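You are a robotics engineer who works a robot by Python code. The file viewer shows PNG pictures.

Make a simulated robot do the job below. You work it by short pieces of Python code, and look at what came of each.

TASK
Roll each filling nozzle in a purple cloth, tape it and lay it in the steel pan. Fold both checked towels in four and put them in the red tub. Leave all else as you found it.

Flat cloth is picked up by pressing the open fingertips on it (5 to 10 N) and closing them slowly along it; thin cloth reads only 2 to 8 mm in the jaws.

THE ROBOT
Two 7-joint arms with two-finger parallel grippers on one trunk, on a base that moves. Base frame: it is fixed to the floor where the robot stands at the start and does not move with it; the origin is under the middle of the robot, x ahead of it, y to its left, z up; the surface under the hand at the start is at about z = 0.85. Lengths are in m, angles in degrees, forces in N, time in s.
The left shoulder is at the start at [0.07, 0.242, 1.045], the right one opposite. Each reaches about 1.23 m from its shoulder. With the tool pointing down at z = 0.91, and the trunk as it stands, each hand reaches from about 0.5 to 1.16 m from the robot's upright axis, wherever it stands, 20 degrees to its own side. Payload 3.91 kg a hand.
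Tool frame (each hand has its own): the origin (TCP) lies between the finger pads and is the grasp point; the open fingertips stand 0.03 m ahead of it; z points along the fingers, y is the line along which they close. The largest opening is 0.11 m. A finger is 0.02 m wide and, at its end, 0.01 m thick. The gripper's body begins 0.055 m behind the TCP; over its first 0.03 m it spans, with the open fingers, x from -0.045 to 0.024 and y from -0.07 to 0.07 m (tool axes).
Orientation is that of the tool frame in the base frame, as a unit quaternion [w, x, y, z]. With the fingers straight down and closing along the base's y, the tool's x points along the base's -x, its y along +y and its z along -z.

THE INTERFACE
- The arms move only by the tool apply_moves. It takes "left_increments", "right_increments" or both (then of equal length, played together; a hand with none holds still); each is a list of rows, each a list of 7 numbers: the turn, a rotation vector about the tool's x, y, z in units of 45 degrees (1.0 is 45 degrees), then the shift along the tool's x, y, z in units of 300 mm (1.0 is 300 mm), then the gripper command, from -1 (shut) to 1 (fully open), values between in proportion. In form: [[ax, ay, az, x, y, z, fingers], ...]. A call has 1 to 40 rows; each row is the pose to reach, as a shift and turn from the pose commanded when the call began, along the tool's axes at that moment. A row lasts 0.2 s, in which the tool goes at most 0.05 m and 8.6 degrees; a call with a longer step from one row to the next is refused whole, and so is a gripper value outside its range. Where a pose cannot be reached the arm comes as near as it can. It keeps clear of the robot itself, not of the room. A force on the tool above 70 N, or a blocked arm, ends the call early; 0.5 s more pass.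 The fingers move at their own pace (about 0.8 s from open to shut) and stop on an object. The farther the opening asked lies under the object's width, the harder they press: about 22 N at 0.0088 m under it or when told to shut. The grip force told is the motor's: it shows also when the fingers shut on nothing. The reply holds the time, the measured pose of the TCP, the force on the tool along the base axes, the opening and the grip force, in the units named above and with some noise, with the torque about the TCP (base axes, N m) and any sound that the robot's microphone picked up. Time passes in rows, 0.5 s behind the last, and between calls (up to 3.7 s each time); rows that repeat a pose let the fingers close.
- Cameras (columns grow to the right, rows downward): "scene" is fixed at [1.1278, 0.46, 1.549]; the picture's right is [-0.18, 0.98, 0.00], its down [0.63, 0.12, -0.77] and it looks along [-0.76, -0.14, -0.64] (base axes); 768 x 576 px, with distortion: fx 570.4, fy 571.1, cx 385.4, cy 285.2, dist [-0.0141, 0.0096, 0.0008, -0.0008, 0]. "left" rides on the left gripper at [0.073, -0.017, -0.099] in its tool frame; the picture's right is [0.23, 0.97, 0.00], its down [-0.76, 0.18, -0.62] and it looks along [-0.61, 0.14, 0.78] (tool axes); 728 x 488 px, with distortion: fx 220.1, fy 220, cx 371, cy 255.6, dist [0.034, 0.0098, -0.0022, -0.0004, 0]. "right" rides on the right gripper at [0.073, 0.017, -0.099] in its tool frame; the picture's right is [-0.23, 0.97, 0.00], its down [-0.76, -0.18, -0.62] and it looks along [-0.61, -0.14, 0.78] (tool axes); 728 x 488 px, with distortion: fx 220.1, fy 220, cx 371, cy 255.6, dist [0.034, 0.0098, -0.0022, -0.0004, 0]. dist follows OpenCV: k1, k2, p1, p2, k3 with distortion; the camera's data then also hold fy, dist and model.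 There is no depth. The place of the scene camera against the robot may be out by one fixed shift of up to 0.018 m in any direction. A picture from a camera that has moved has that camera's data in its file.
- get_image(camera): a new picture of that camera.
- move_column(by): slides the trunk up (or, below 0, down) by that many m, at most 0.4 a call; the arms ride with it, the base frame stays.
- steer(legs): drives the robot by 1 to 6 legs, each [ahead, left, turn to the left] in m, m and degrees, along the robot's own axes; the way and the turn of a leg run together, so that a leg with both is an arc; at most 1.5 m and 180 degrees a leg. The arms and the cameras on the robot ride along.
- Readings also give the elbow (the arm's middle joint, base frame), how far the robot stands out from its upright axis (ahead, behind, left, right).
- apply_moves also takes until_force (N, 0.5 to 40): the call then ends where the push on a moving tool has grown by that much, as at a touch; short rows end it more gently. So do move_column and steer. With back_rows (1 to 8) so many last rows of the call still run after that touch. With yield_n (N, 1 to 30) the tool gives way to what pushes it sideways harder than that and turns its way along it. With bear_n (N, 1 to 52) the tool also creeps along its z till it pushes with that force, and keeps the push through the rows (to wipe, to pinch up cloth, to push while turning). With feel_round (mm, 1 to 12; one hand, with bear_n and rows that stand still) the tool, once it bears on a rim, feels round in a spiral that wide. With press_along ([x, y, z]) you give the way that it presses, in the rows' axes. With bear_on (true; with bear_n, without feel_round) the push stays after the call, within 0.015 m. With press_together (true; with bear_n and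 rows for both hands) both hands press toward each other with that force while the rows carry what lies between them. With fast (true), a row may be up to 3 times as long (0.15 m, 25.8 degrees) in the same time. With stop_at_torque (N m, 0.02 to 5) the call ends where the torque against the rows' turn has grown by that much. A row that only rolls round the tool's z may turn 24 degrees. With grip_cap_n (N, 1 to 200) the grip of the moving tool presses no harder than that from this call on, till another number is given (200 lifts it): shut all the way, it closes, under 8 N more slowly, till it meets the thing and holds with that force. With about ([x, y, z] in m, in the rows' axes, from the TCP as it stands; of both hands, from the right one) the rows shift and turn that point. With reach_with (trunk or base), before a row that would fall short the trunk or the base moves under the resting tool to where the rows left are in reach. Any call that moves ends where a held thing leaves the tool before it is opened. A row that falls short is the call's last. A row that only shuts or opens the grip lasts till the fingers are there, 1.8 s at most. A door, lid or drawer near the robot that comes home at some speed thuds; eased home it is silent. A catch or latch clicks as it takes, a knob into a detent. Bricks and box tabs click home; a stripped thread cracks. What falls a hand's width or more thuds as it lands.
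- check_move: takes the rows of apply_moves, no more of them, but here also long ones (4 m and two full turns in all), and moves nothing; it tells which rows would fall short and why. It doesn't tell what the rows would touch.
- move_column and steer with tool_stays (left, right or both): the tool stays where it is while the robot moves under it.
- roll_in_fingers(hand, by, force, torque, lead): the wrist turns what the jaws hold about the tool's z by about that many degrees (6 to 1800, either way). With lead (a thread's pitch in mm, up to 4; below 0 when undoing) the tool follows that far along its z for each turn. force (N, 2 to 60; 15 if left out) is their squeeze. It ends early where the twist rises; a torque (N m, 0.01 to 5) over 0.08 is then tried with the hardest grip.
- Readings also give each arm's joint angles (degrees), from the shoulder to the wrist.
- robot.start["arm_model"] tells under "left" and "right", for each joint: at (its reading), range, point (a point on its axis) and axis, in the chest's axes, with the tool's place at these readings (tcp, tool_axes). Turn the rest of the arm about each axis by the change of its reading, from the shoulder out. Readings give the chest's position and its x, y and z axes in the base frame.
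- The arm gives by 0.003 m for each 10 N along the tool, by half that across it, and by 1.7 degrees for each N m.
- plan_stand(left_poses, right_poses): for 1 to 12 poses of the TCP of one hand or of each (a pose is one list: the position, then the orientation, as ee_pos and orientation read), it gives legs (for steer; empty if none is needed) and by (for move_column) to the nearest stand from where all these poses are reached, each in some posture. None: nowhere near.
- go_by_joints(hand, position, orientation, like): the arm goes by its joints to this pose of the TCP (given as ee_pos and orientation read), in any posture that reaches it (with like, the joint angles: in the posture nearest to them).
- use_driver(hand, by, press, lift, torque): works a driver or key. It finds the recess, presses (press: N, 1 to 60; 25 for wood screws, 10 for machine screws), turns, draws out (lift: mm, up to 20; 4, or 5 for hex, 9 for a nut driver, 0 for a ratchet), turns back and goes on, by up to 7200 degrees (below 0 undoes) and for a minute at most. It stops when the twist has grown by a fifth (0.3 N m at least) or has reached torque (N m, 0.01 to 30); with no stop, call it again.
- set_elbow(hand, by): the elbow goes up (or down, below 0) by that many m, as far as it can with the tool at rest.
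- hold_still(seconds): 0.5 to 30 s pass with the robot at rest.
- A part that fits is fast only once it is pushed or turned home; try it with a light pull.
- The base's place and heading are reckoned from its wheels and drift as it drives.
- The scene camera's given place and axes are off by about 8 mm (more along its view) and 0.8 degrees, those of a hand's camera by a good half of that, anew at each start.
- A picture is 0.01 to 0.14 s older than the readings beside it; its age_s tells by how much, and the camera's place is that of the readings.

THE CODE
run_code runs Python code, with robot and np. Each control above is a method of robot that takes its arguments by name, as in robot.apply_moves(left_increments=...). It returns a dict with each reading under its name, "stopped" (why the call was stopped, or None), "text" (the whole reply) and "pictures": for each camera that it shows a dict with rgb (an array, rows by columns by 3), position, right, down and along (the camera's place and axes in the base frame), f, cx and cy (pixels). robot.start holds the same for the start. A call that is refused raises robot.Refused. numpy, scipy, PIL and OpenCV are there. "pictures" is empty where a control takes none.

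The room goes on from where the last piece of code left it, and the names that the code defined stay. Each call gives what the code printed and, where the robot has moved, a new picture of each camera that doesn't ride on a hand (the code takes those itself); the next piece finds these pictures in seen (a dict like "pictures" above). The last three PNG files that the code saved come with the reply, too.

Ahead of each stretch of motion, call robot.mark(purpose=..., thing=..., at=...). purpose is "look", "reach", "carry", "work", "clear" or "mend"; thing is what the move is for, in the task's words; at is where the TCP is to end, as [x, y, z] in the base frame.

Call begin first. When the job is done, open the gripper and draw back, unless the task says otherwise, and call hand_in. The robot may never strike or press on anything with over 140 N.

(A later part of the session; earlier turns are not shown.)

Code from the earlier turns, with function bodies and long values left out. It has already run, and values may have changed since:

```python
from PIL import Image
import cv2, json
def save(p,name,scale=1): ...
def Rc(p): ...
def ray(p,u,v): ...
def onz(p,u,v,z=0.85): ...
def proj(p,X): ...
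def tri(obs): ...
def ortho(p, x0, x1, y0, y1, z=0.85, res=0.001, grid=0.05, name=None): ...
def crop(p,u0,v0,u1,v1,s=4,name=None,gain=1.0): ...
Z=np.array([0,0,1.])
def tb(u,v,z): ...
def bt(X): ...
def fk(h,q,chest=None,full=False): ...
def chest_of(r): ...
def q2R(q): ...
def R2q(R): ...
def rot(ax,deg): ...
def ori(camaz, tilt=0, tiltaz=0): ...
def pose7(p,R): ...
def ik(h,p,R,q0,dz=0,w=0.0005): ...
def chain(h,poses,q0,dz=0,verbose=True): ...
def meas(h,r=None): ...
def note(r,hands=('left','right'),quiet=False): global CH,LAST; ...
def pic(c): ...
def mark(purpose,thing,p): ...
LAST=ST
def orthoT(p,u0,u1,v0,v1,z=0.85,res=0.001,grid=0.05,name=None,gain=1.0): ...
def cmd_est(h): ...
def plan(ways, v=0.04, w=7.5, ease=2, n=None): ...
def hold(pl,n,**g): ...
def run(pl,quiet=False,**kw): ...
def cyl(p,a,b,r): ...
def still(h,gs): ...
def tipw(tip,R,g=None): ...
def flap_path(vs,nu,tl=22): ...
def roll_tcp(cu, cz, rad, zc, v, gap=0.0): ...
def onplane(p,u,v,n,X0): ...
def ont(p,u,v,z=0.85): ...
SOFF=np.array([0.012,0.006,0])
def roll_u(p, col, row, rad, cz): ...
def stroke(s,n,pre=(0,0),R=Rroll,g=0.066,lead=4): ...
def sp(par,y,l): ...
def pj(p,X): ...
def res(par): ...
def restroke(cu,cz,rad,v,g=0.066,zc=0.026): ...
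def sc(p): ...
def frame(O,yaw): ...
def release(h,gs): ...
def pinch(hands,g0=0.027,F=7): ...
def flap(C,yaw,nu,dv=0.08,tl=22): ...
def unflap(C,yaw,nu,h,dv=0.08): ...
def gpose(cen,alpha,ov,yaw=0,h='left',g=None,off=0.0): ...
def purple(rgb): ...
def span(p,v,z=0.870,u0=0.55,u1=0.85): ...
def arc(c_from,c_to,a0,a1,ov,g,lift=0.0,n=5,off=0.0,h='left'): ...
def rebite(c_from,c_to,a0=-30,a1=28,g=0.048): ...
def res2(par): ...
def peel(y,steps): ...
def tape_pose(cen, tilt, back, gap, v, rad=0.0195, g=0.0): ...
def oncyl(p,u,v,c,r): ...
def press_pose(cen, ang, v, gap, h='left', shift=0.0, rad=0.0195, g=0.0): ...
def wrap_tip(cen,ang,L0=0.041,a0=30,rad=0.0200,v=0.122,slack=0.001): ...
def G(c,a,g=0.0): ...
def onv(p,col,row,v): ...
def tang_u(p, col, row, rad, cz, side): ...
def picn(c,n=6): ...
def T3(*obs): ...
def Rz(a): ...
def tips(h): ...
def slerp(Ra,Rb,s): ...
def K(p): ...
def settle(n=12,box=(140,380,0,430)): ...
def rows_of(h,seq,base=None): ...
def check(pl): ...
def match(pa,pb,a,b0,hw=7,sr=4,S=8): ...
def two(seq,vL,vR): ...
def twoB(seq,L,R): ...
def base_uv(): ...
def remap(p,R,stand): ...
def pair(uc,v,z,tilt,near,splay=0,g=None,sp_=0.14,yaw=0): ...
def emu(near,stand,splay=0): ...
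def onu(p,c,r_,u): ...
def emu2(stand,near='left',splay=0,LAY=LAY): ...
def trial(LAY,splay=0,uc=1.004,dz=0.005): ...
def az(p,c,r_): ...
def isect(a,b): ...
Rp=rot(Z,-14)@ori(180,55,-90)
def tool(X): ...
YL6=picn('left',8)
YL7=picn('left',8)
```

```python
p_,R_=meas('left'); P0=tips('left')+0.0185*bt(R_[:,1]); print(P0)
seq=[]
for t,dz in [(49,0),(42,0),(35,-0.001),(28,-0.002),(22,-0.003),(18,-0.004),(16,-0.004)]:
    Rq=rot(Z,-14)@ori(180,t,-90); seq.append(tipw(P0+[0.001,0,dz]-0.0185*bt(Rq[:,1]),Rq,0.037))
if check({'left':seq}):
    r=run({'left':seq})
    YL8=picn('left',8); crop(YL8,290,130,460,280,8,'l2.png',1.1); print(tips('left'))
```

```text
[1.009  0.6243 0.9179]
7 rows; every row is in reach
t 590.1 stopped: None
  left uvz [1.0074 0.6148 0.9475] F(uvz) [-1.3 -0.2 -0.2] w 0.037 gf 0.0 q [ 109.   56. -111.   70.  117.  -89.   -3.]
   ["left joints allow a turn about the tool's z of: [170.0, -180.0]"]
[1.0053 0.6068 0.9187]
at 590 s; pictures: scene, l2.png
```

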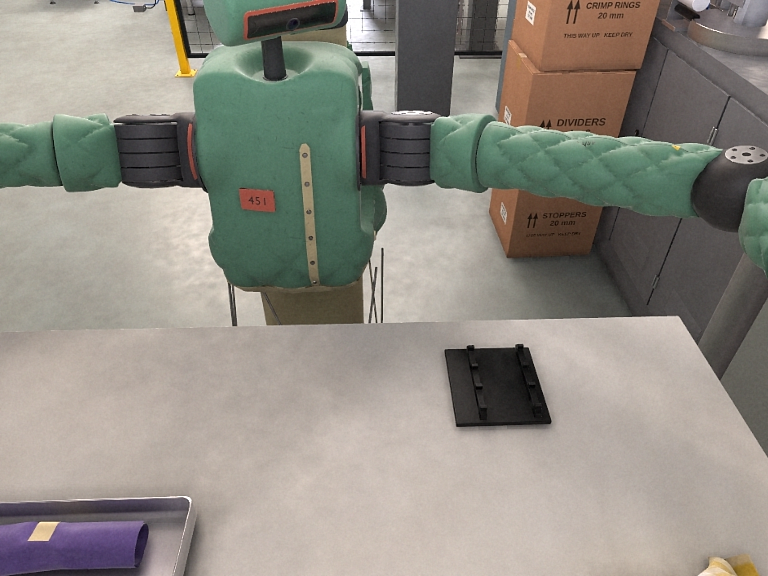

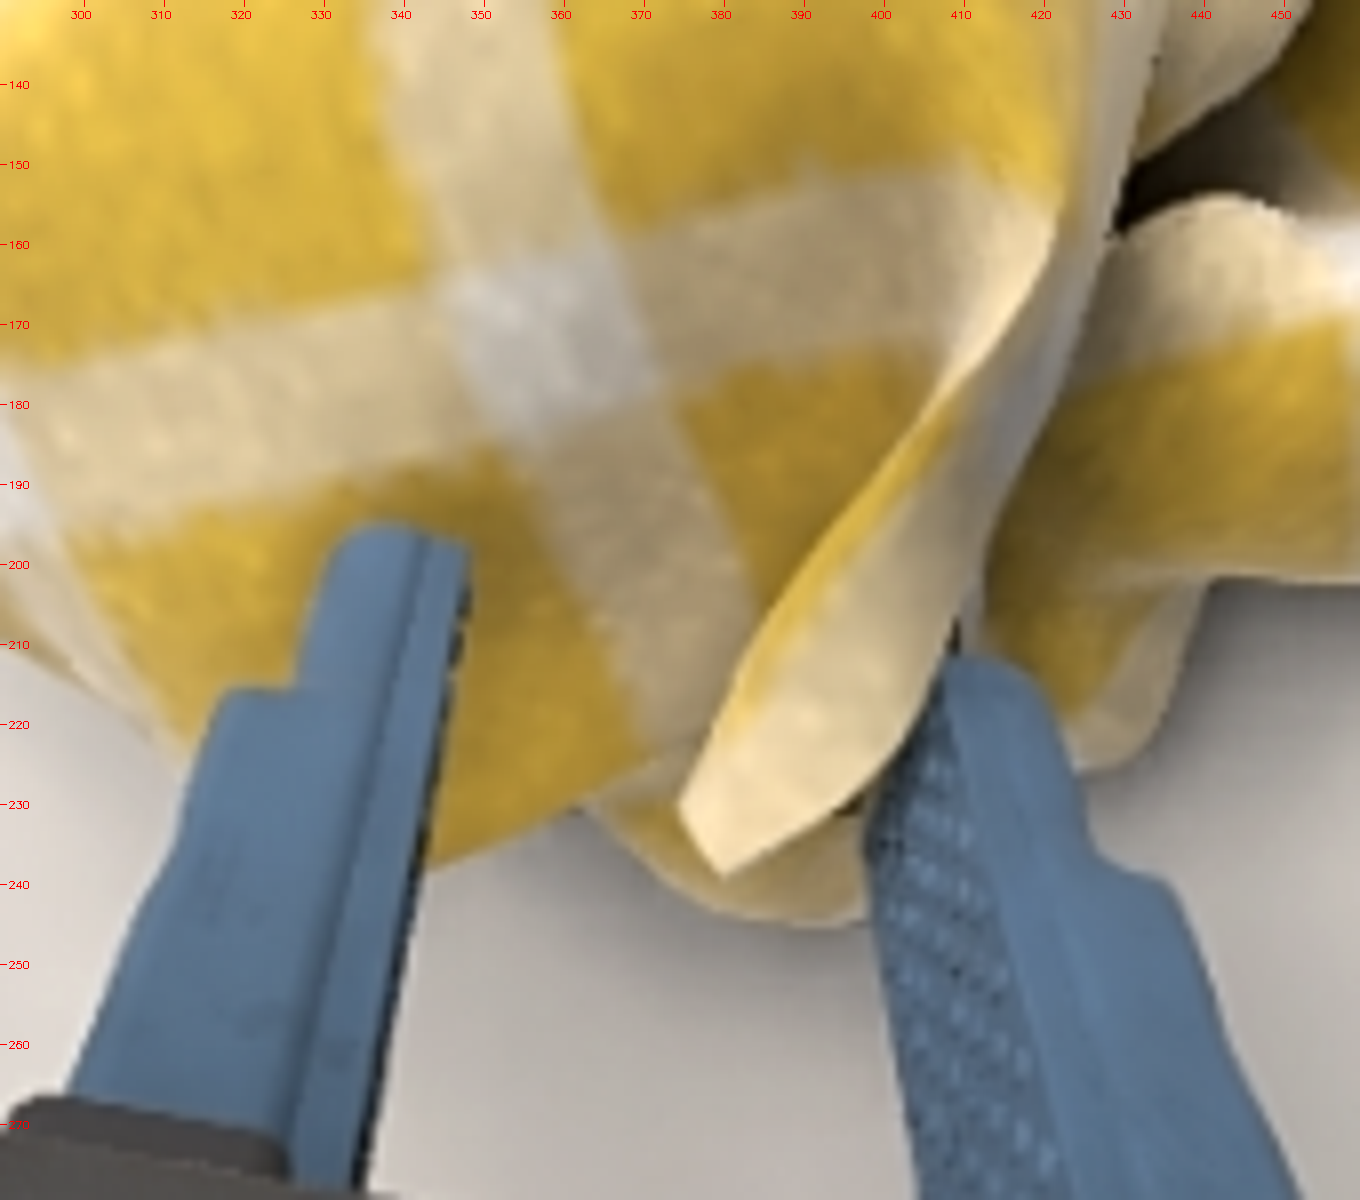

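```python
p_,R_=meas('left')
for nm,a,b in [('tip',(372.5,230.5),(380,239)),('heminner',(372,225),(374.5,230)),('cross in',(411,180),(408,179)),('cross2',(385,170),(358,173)),('edge bend',(396,221),(400,224))]:
    X,res=T3((YL7,*a),(YL8,*b)); print(nm,X,res,tool(X))
```

```text
tip [1.0084 0.6164 0.9319] [0.0013, 0.0013] [-0.0007  0.006   0.0145]
heminner [1.0055 0.6119 0.9287] [0.0023, 0.0023] [0.001 0.002 0.019]
cross in [0.975  0.6284 0.9158] [0.0006, 0.0006] [0.0346 0.014  0.0291]
cross2 [0.9744 0.5963 0.9098] [0.0002, 0.0002] [ 0.0274 -0.0144  0.0435]
edge bend [1.0006 0.6268 0.922 ] [0.0004, 0.0004] [0.0093 0.0167 0.0218]
at 590 s; pictures: none, as the robot has not moved
```

```python
p_,R_=meas('left'); t0=tips('left'); ex,ey,ez=[bt(R_[:,i]) for i in range(3)]
seq=[tipw(t0+ex*0.003*f+ey*0.009*f+ez*0.006*f,R_,g) for f,g in [(0.2,0.030),(0.5,0.022),(0.8,0.014),(1,0.0),(1,0.0),(1,0.0)]]
r=run({'left':seq})
YL9=picn('left',8); crop(YL9,290,130,460,280,8,'l2.png',1.1); print(tips('left'))
```

```text
t 591.6 stopped: None
  left uvz [1.006  0.6218 0.9393] F(uvz) [-1.  -0.6 -0.7] w 0.0022 gf 21.7 q [ 108.   57. -111.   70.  117.  -89.   -4.]
   ["left joints allow a turn about the tool's z of: [170.0, -180.0]"]
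[1.004  0.6138 0.9105]
at 592 s; pictures: scene, l2.png
```

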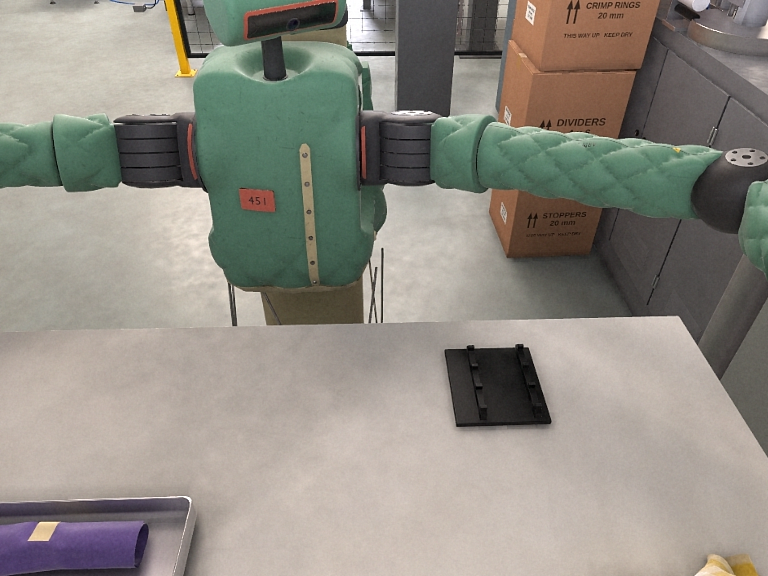

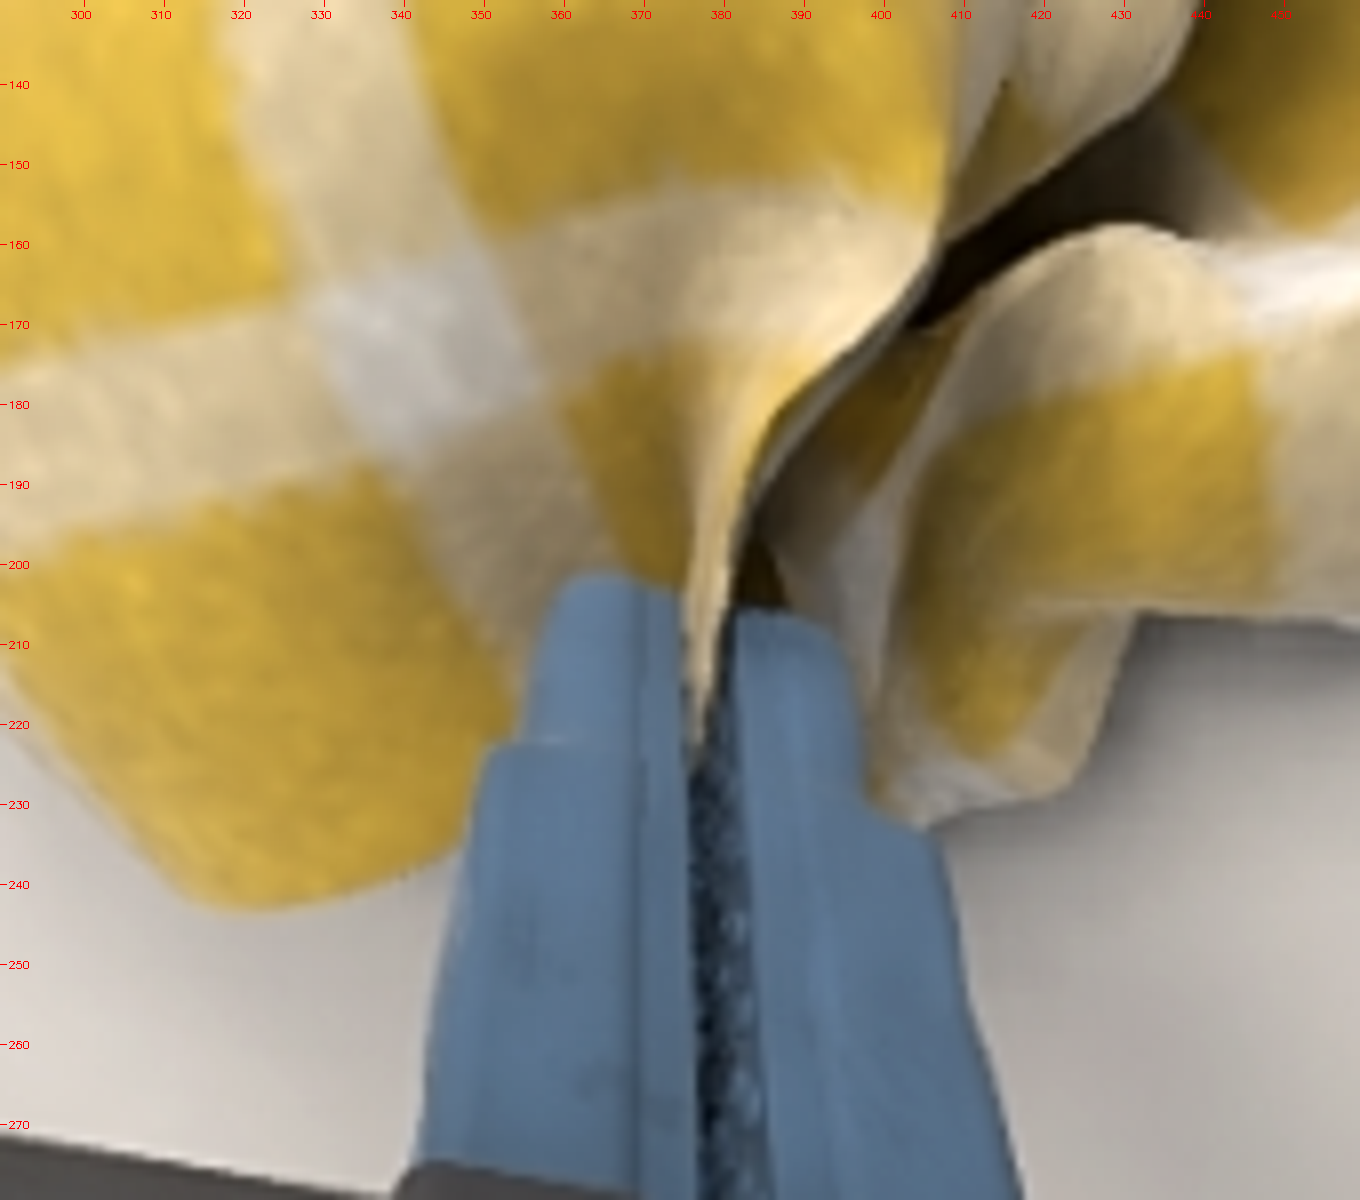

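```python
p_,R_=meas('left')
pl=plan({'left':[tipw((0.998,0.605,1.02),R_),tipw((0.945,0.535,1.22),ori(130,24,-65)),tipw((0.86,0.35,1.41),ori(102,33,-72)),tipw((0.775,0.15,1.46),ori(90,35,-90))]},v=[0.025,0.035,0.035,0.03])
if check(pl):
    mark('work','yellow checked towel, let it hang by a corner',tb(0.63,0.167,1.485))
    r=run(pl)
    if not r['stopped'] and LAST['left_grip_width']>0.001:
        r=note(robot.steer(legs=[[-0.145,-0.01,0]])); print(base_uv())
    PS=settle(n=20,box=(140,460,0,450)); PL=picn('left',4); PR=picn('right',4); save(PL,'l.png',2); save(PR,'r.png',2)
```

```text
28 rows; every row is in reach
t 598.4 stopped: None
  left uvz [0.7758 0.1682 1.4842] F(uvz) [-0.9 -0.8 -1.4] w 0.0025 gf 21.5 q [132.  39. -84.  85. 142. -92. -26.]
   ["left joints allow a turn about the tool's z of: [160.0, -210.0]"]
t 600.6 stopped: None
  left uvz [0.6296 0.1597 1.484 ] F(uvz) [-0.7 -0.8 -1.4] w 0.0025 gf 22.0 q [132.  39. -84.  85. 142. -92. -26.]
  right uvz [ 0.6302 -0.2363  1.102 ] F(uvz) [ 0.1 -0.4 -0.2] w 0.0423 gf 0.1 q [113.  70. -94. 116. -48.  72. 136.]
(np.float64(-0.013050126847534626), np.float64(0.03996028264743952), 0.8000000000000007)
600.6 15679; 600.6 21980; 600.6 14618; 600.6 11641; 600.6 16691; 600.6 11415; 600.6 5533; 600.6 9812; 600.6 5155; 600.6 4058; 600.6 4475; 600.6 3186; 600.6 1647; 600.6 2317; 600.6 763; 600.6 1901; 600.6 721; 600.6 1145; 600.6 1111; 600.6 489;
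at 611 s; pictures: scene, l.png, r.png
```

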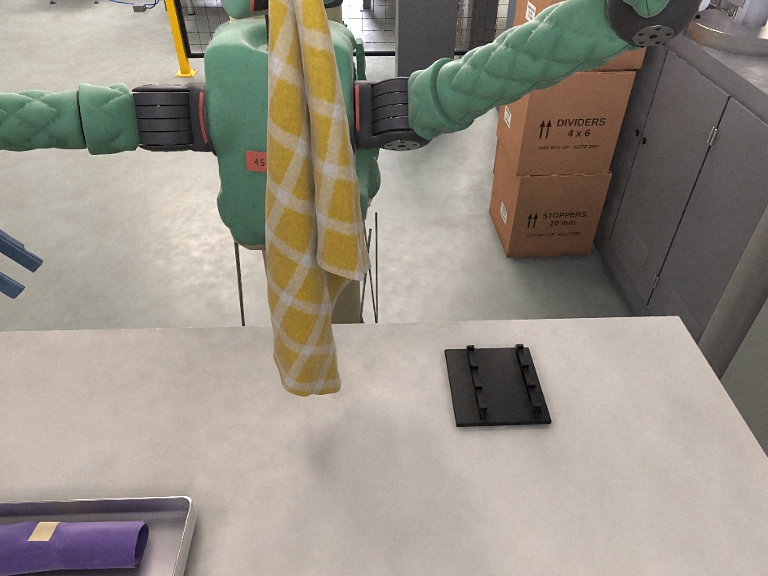

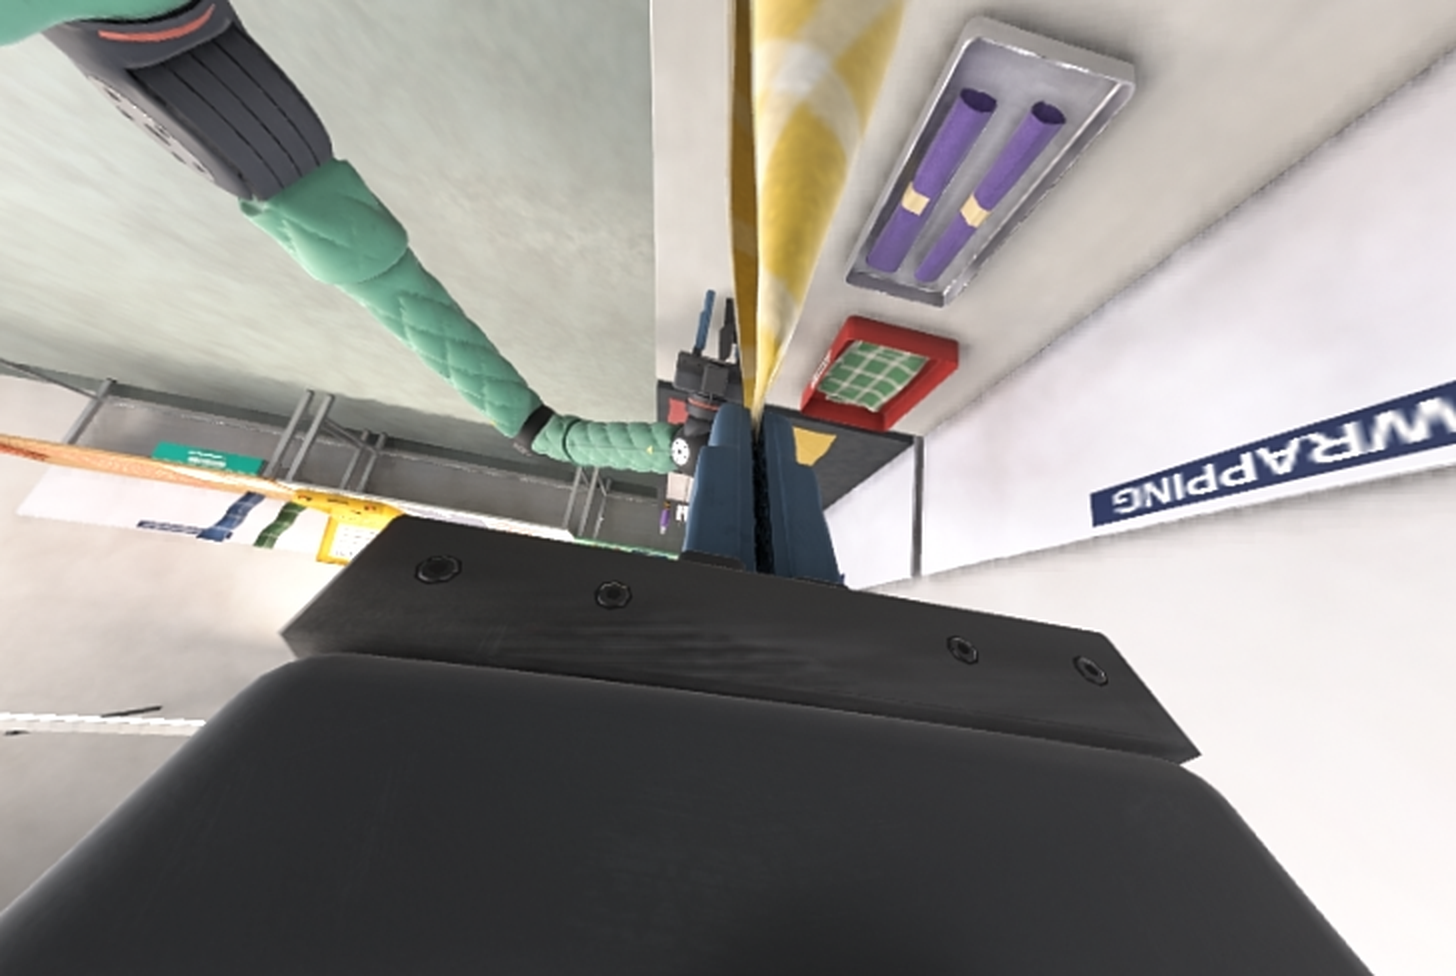

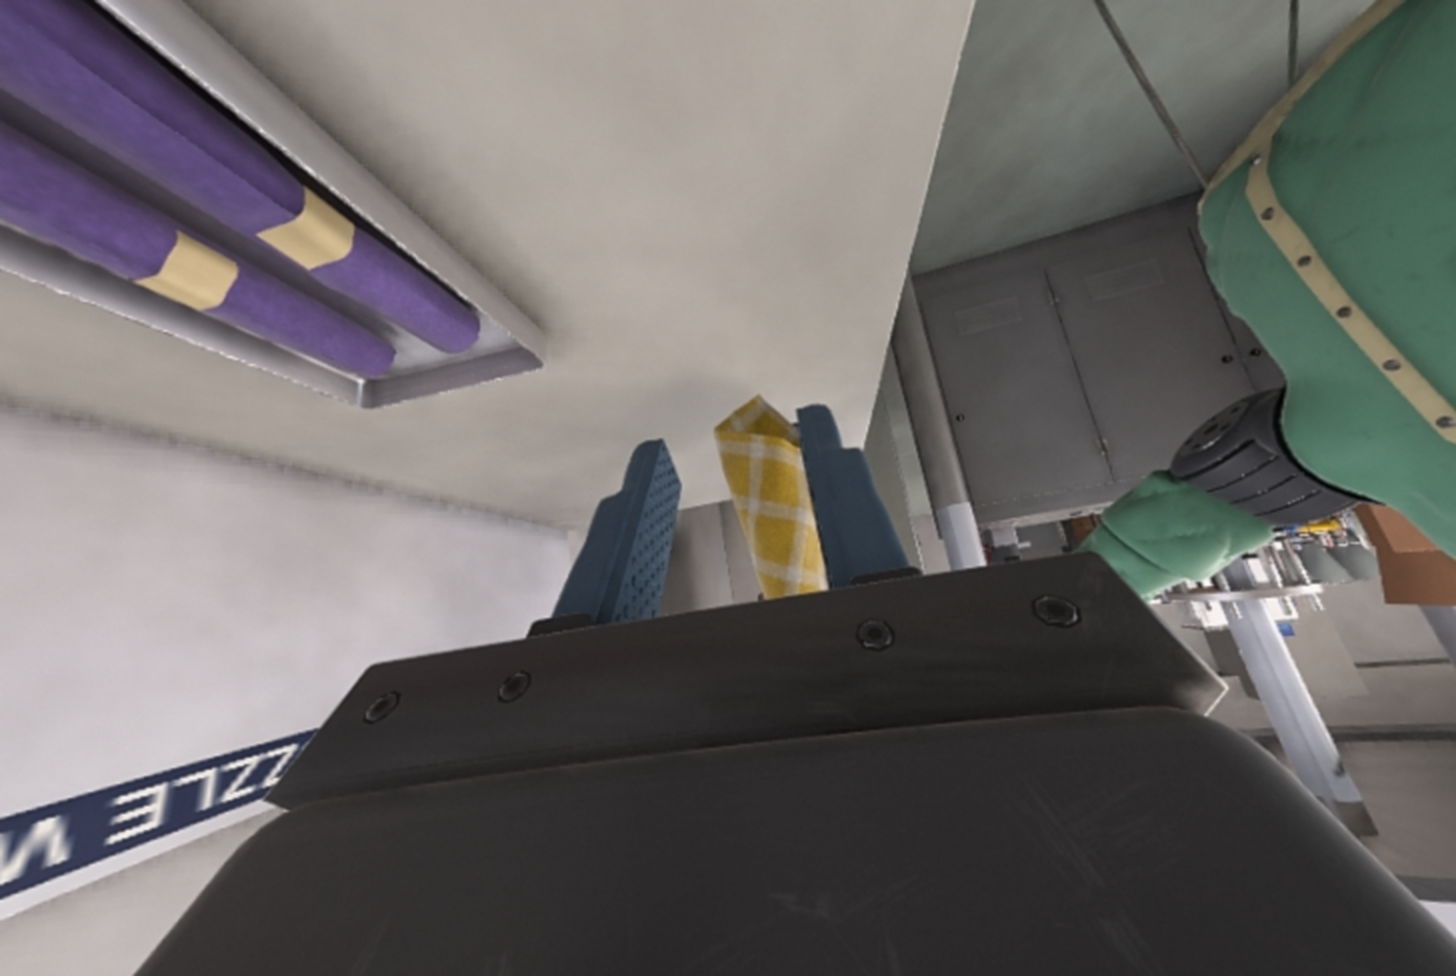

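```python
PS=settle(n=20,box=(140,460,0,450)); PS=picn('scene',6); PL=picn('left',6); PR=picn('right',6)
crop(PS,240,0,400,410,3,'s.png'); crop(PR,335,185,435,305,8,'r.png',1.3); crop(PL,340,0,470,240,4,'l.png',0.85)
```

```text
600.6 0;
at 611 s; pictures: s.png, r.png, l.png
```

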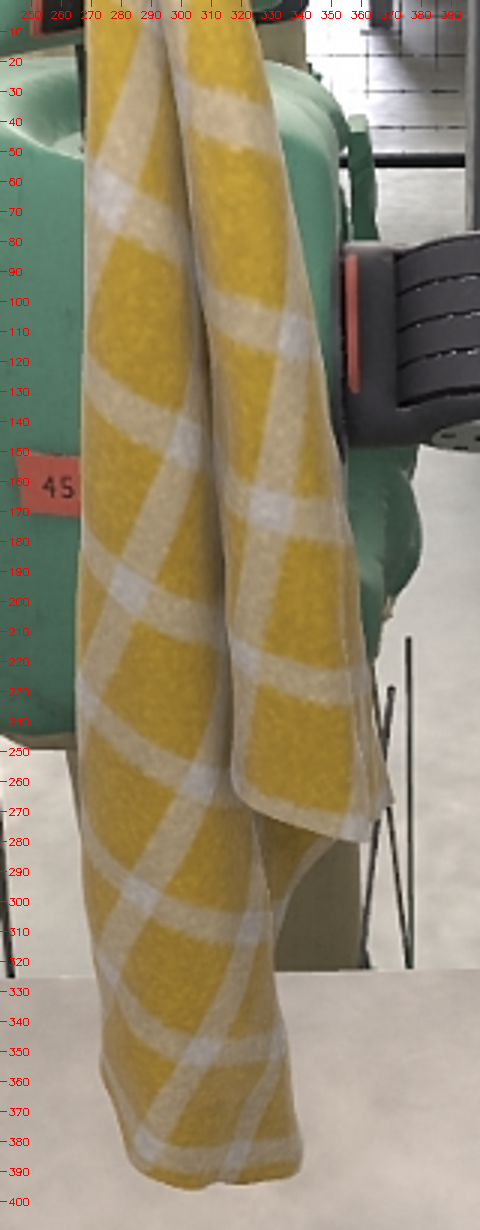

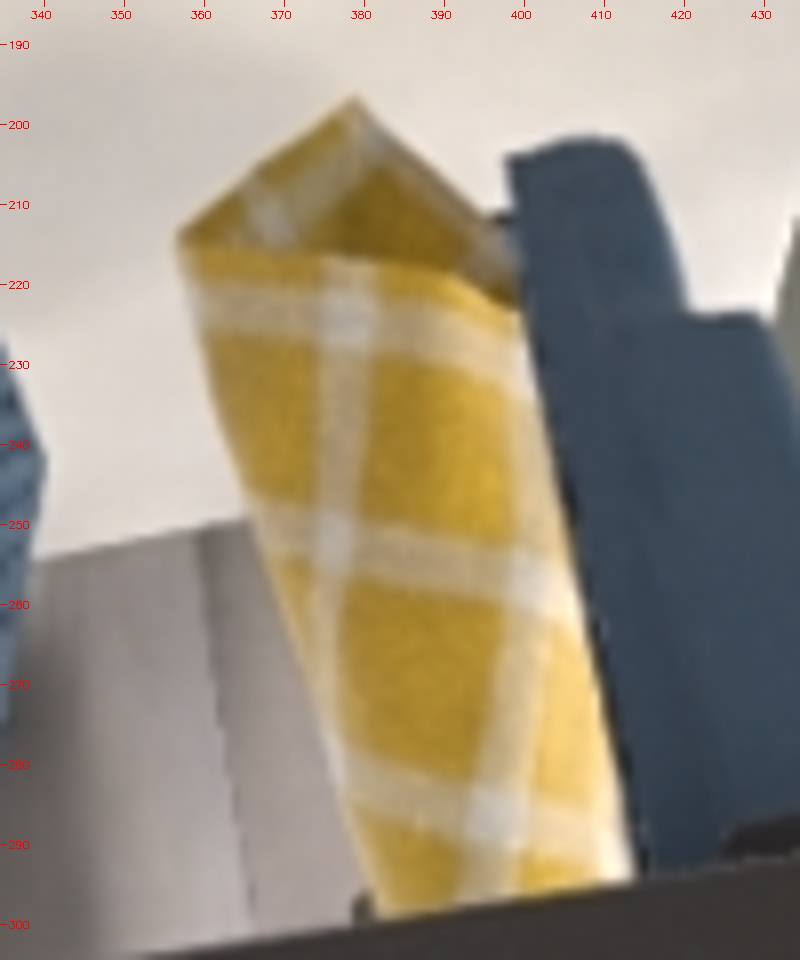

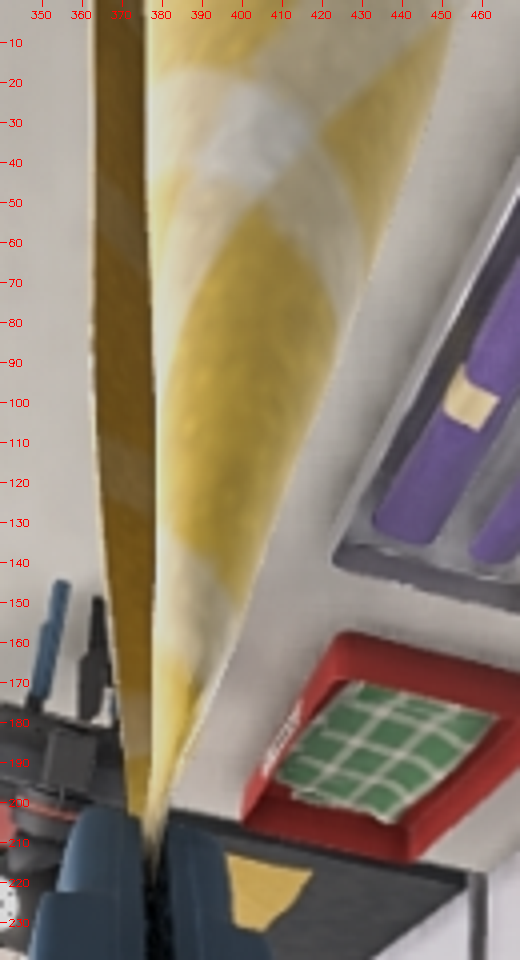

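```python
YS0,YR0=PS,PR
pl=plan({'left':[tipw((0.655,0.135,1.46),ori(132,35,-48)),tipw((0.68,0.13,1.46),ori(175,35,-5))],
         'right':[tipw((0.60,-0.16,1.04),ori(-100,60,80),0.044),tipw((0.575,-0.08,1.0),ori(-115,78,65),0.044)]},v=0.02,w=5,ease=3)
if check(pl):
    mark('reach','yellow checked towel, second corner',tb(0.62,0.06,1.0))
    r=run(pl)
    PS=settle(n=25,box=(140,460,0,480)); PS=picn('scene',6); PL=picn('left',4); PR=picn('right',6); save(PR,'r.png',2); crop(PS,200,0,400,480,3,'s.png')
```

```text
20 rows; every row is in reach
t 616.4 stopped: None
  left uvz [0.6624 0.1319 1.4844] F(uvz) [ 0.4  0.8 -1.4] w 0.002 gf 22.4 q [ 154.   31. -108.   92.  116.  -84.   51.]
  right uvz [ 0.5636 -0.1082  1.0069] F(uvz) [-0.3 -0.5 -0.3] w 0.0423 gf 0.0 q [ 126.   71. -130.  140.  -79.    0.  172.]
   ["left joints allow a turn about the tool's z of: [220.0, -130.0]", "right joints allow a turn about the tool's z of: [240.0, -360.0]"]
616.4 0;
at 616 s; pictures: scene, r.png, s.png
```

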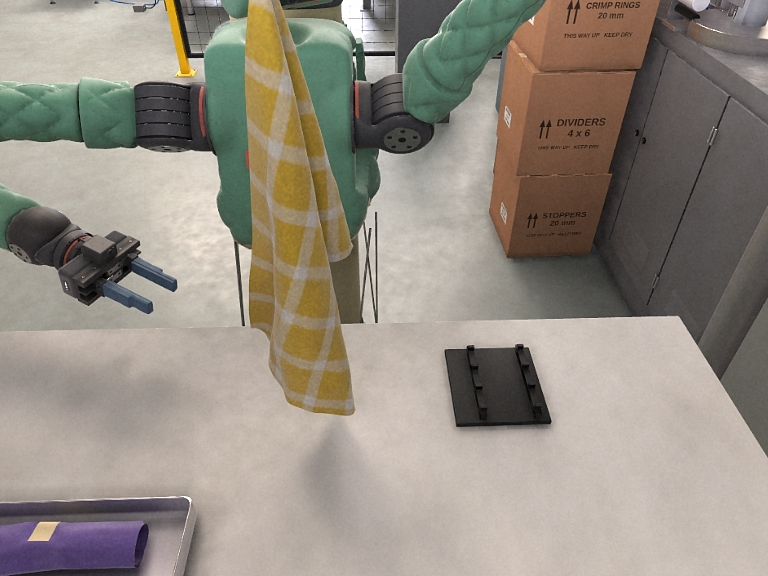

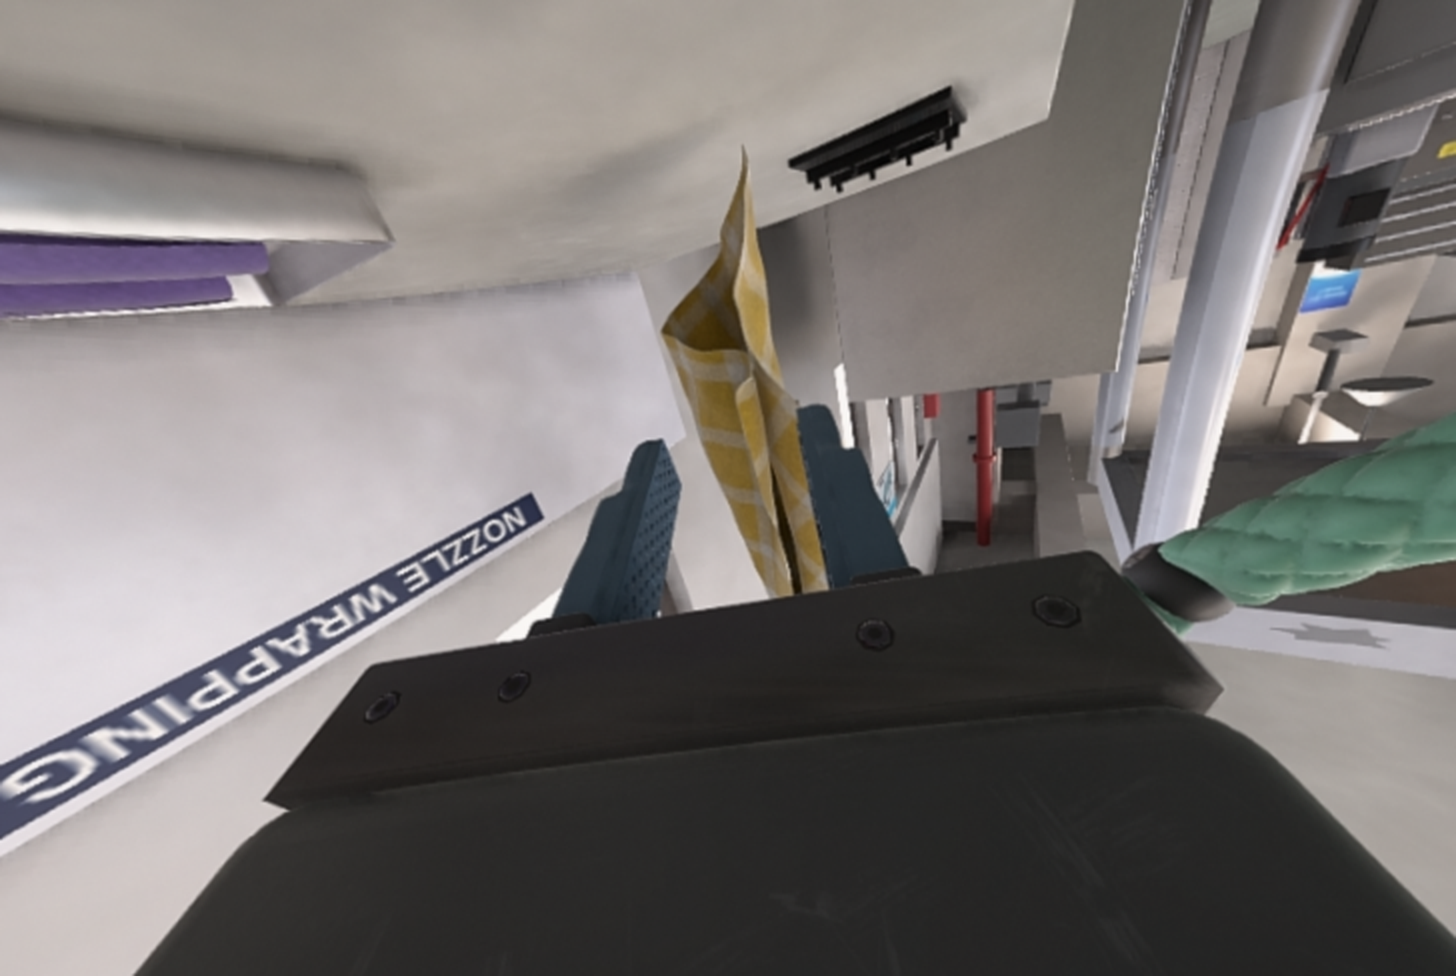

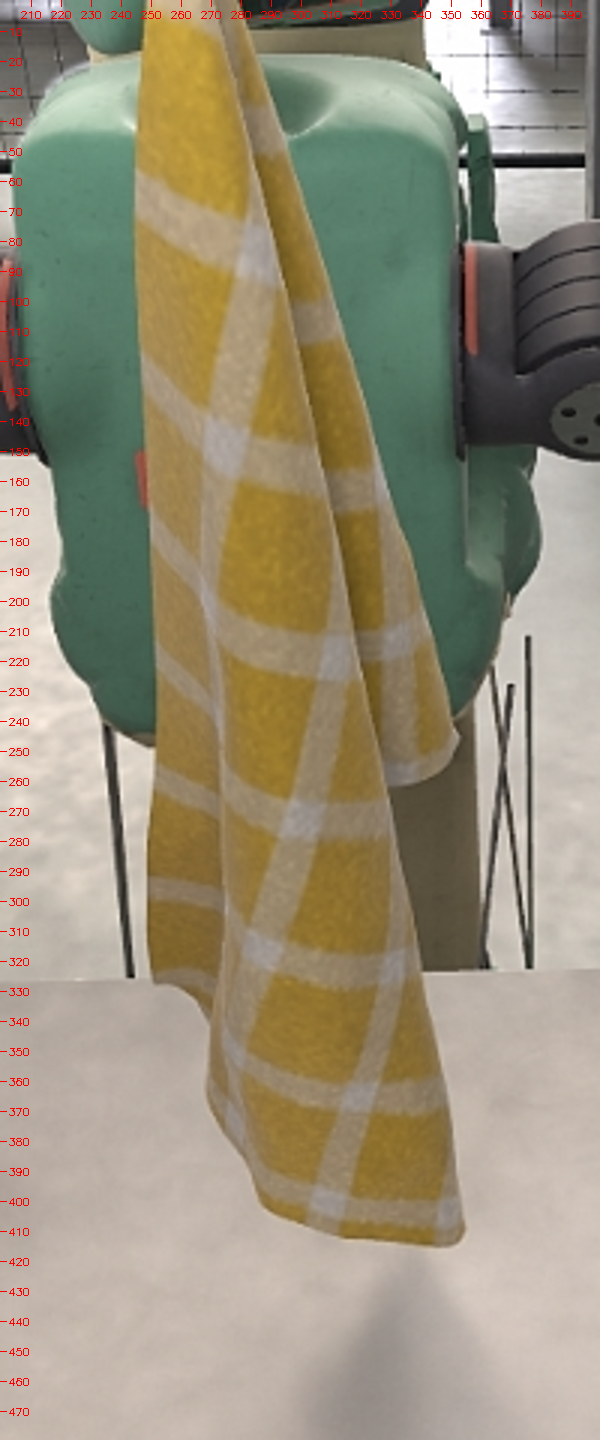

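```python
YS1,YR_1=PS,picn('right',10)
crop(YR_1,320,60,420,300,6,'r.png',1.7); crop(YR_1,345,150,410,240,14,'r2.png',1.7); crop(PS,235,260,305,380,10,'s.png',1.2)
print(bt(YR_1['position']))
```

```text
[ 0.5017 -0.2026  0.9545]
at 616 s; pictures: r.png, r2.png, s.png
```

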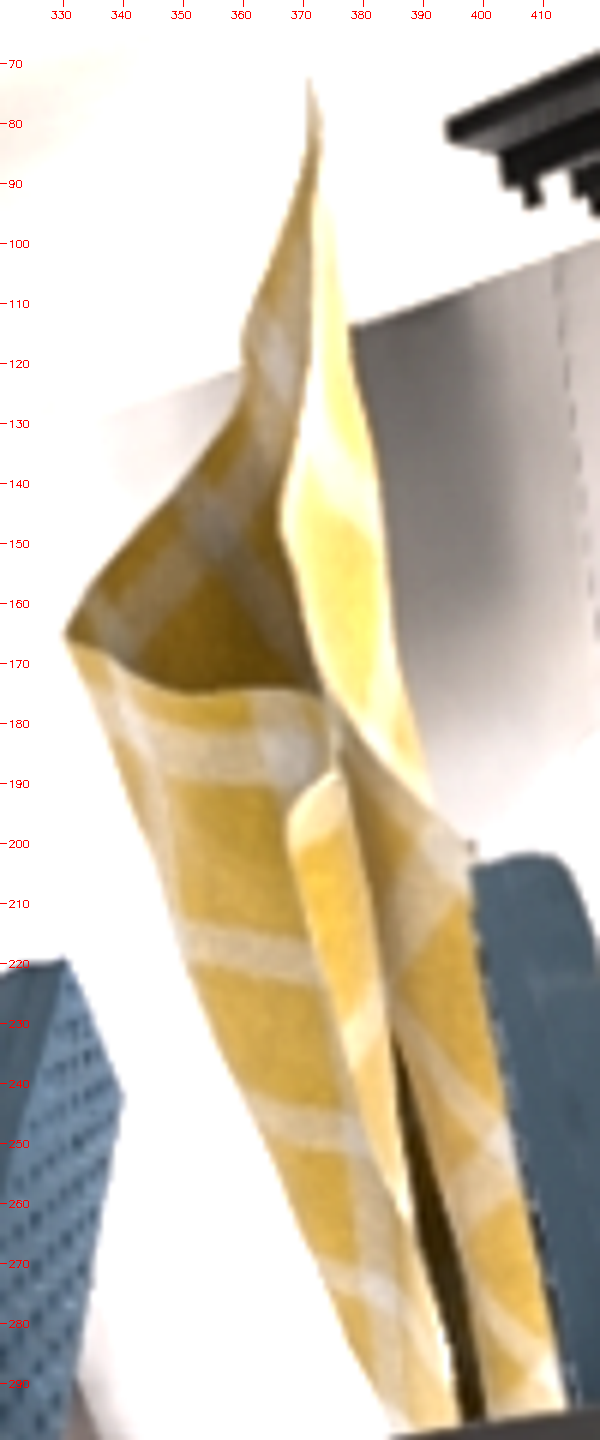

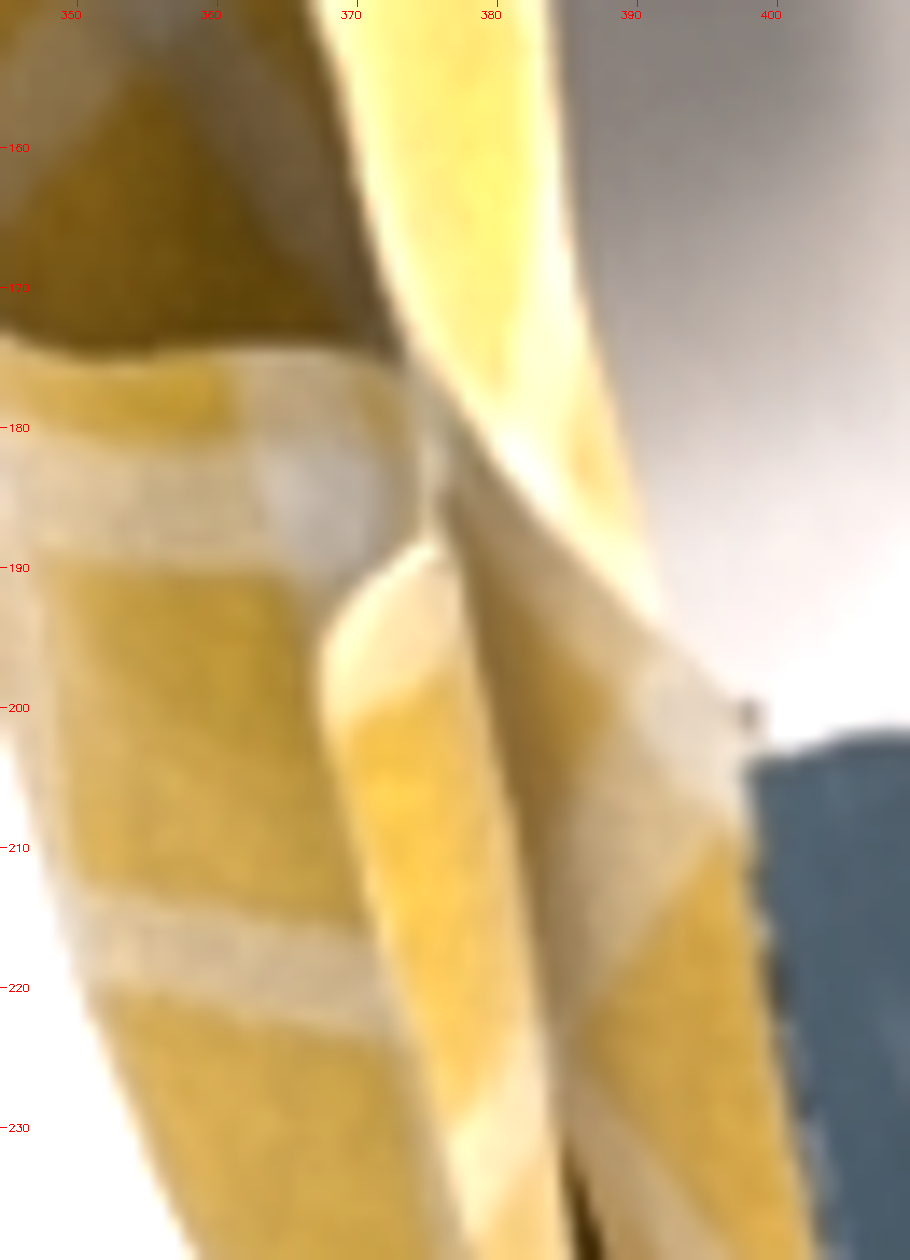

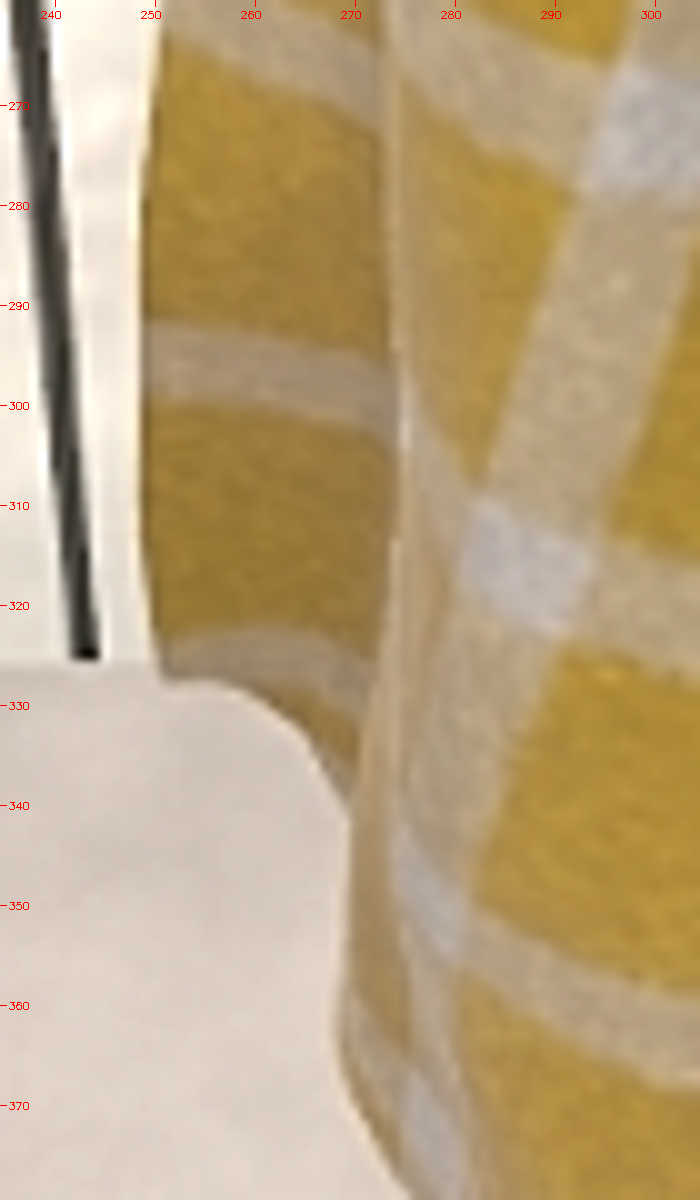

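```python
a=crop(PS,110,250,200,330,12)
p,R=meas('right'); w=LAST['right_grip_width']
for sy in (-1,1):
    for sx in (-1,1):
        for t in (0,0.007):
            c=pj(sc(PS),bt(p+R@np.array([sx*0.01,sy*(w/2+t),0.03])))[0]; print(sy,sx,t,np.round(c,1))
            cv2.circle(a,(int((c[0]-110+.5)*12),int((c[1]-250+.5)*12)),4,(255,0,0) if t==0 else (0,255,0),-1)
Image.fromarray(a).save('s.png'); print(SOFF)
print(T3((sc(PS),250.5,327.5),(YR_1,368,197)),T3((sc(PS),249,295),(YR_1,377,235)))
```

```text
-1 -1 0 [157.2 303.2]
-1 -1 0.007 [153.9 306.2]
-1 1 0 [158.4 312.5]
-1 1 0.007 [155.1 315.6]
1 -1 0 [176.5 285.6]
1 -1 0.007 [179.6 282.8]
1 1 0 [177.3 294.9]
1 1 0.007 [180.3 292.1]
[0.012 0.006 0.   ]
(array([0.6525, 0.052 , 1.0115]), [0.0011, 0.0011]) (array([0.656 , 0.0597, 1.0705]), [0.0024, 0.0024])
at 616 s; pictures: s.png
```

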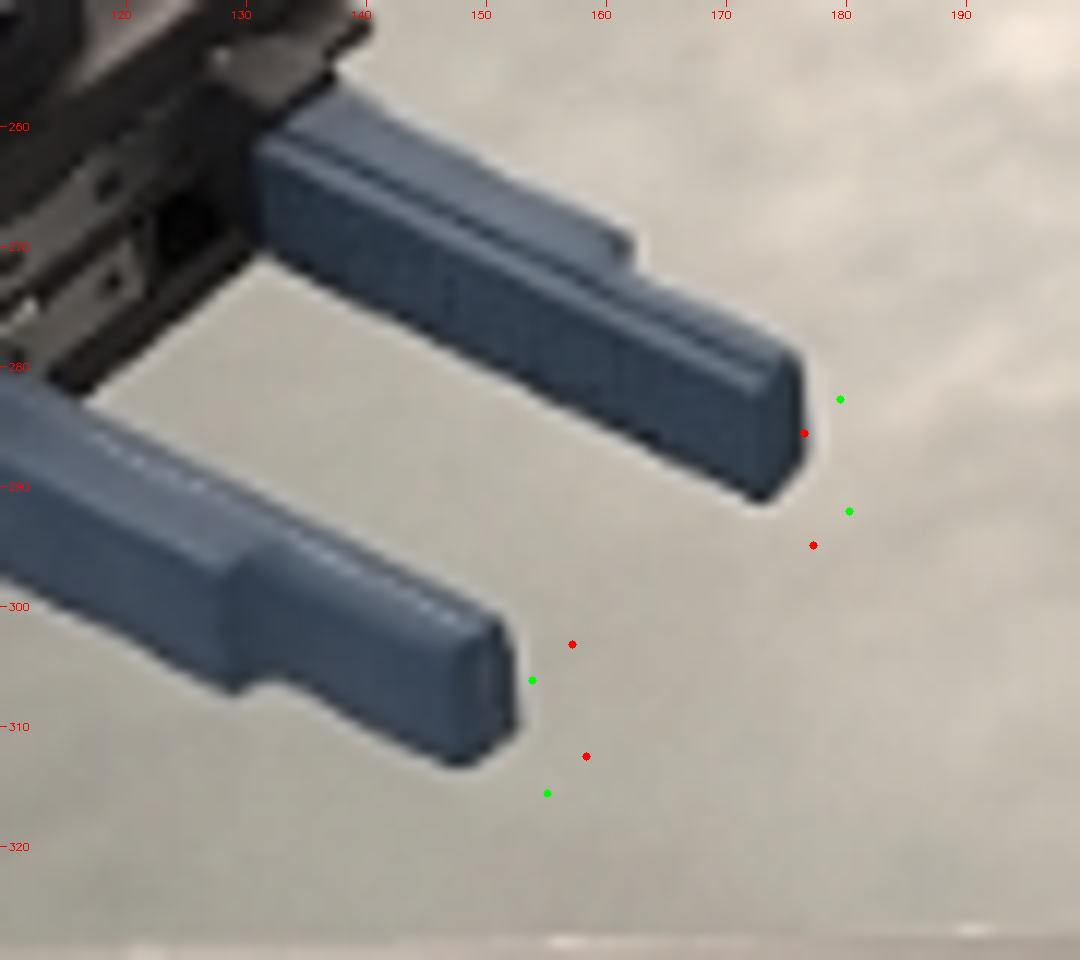

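```python
Rg=ori(-97,74,83)
pl=plan({'right':[tipw((0.64,-0.03,1.025),slerp(meas('right')[1],Rg,0.85),0.04),tipw((0.651,0.022,1.026),Rg,0.036)]},v=0.022,w=5)
if check(pl):
    r=run(pl)
    YS2=picn('scene',6); YR2=picn('right',10); print(tips('right'),bt(YR2['position']))
    crop(YR2,300,130,440,290,7,'r.png',1.5); crop(YS2,200,270,310,370,10,'s.png',1.2)
```

```text
9 rows; every row is in reach
t 619.3 stopped: None
  right uvz [ 0.6463 -0.0041  1.0347] F(uvz) [ 0.2 -0.2 -0.5] w 0.0375 gf 0.0 q [ 95.  57. -91. 124. -46.  23. 138.]
   ["right joints allow a turn about the tool's z of: [120.0, -330.0]"]
[0.65   0.0245 1.0264] [ 0.6155 -0.116   0.9904]
at 619 s; pictures: scene, r.png, s.png
```

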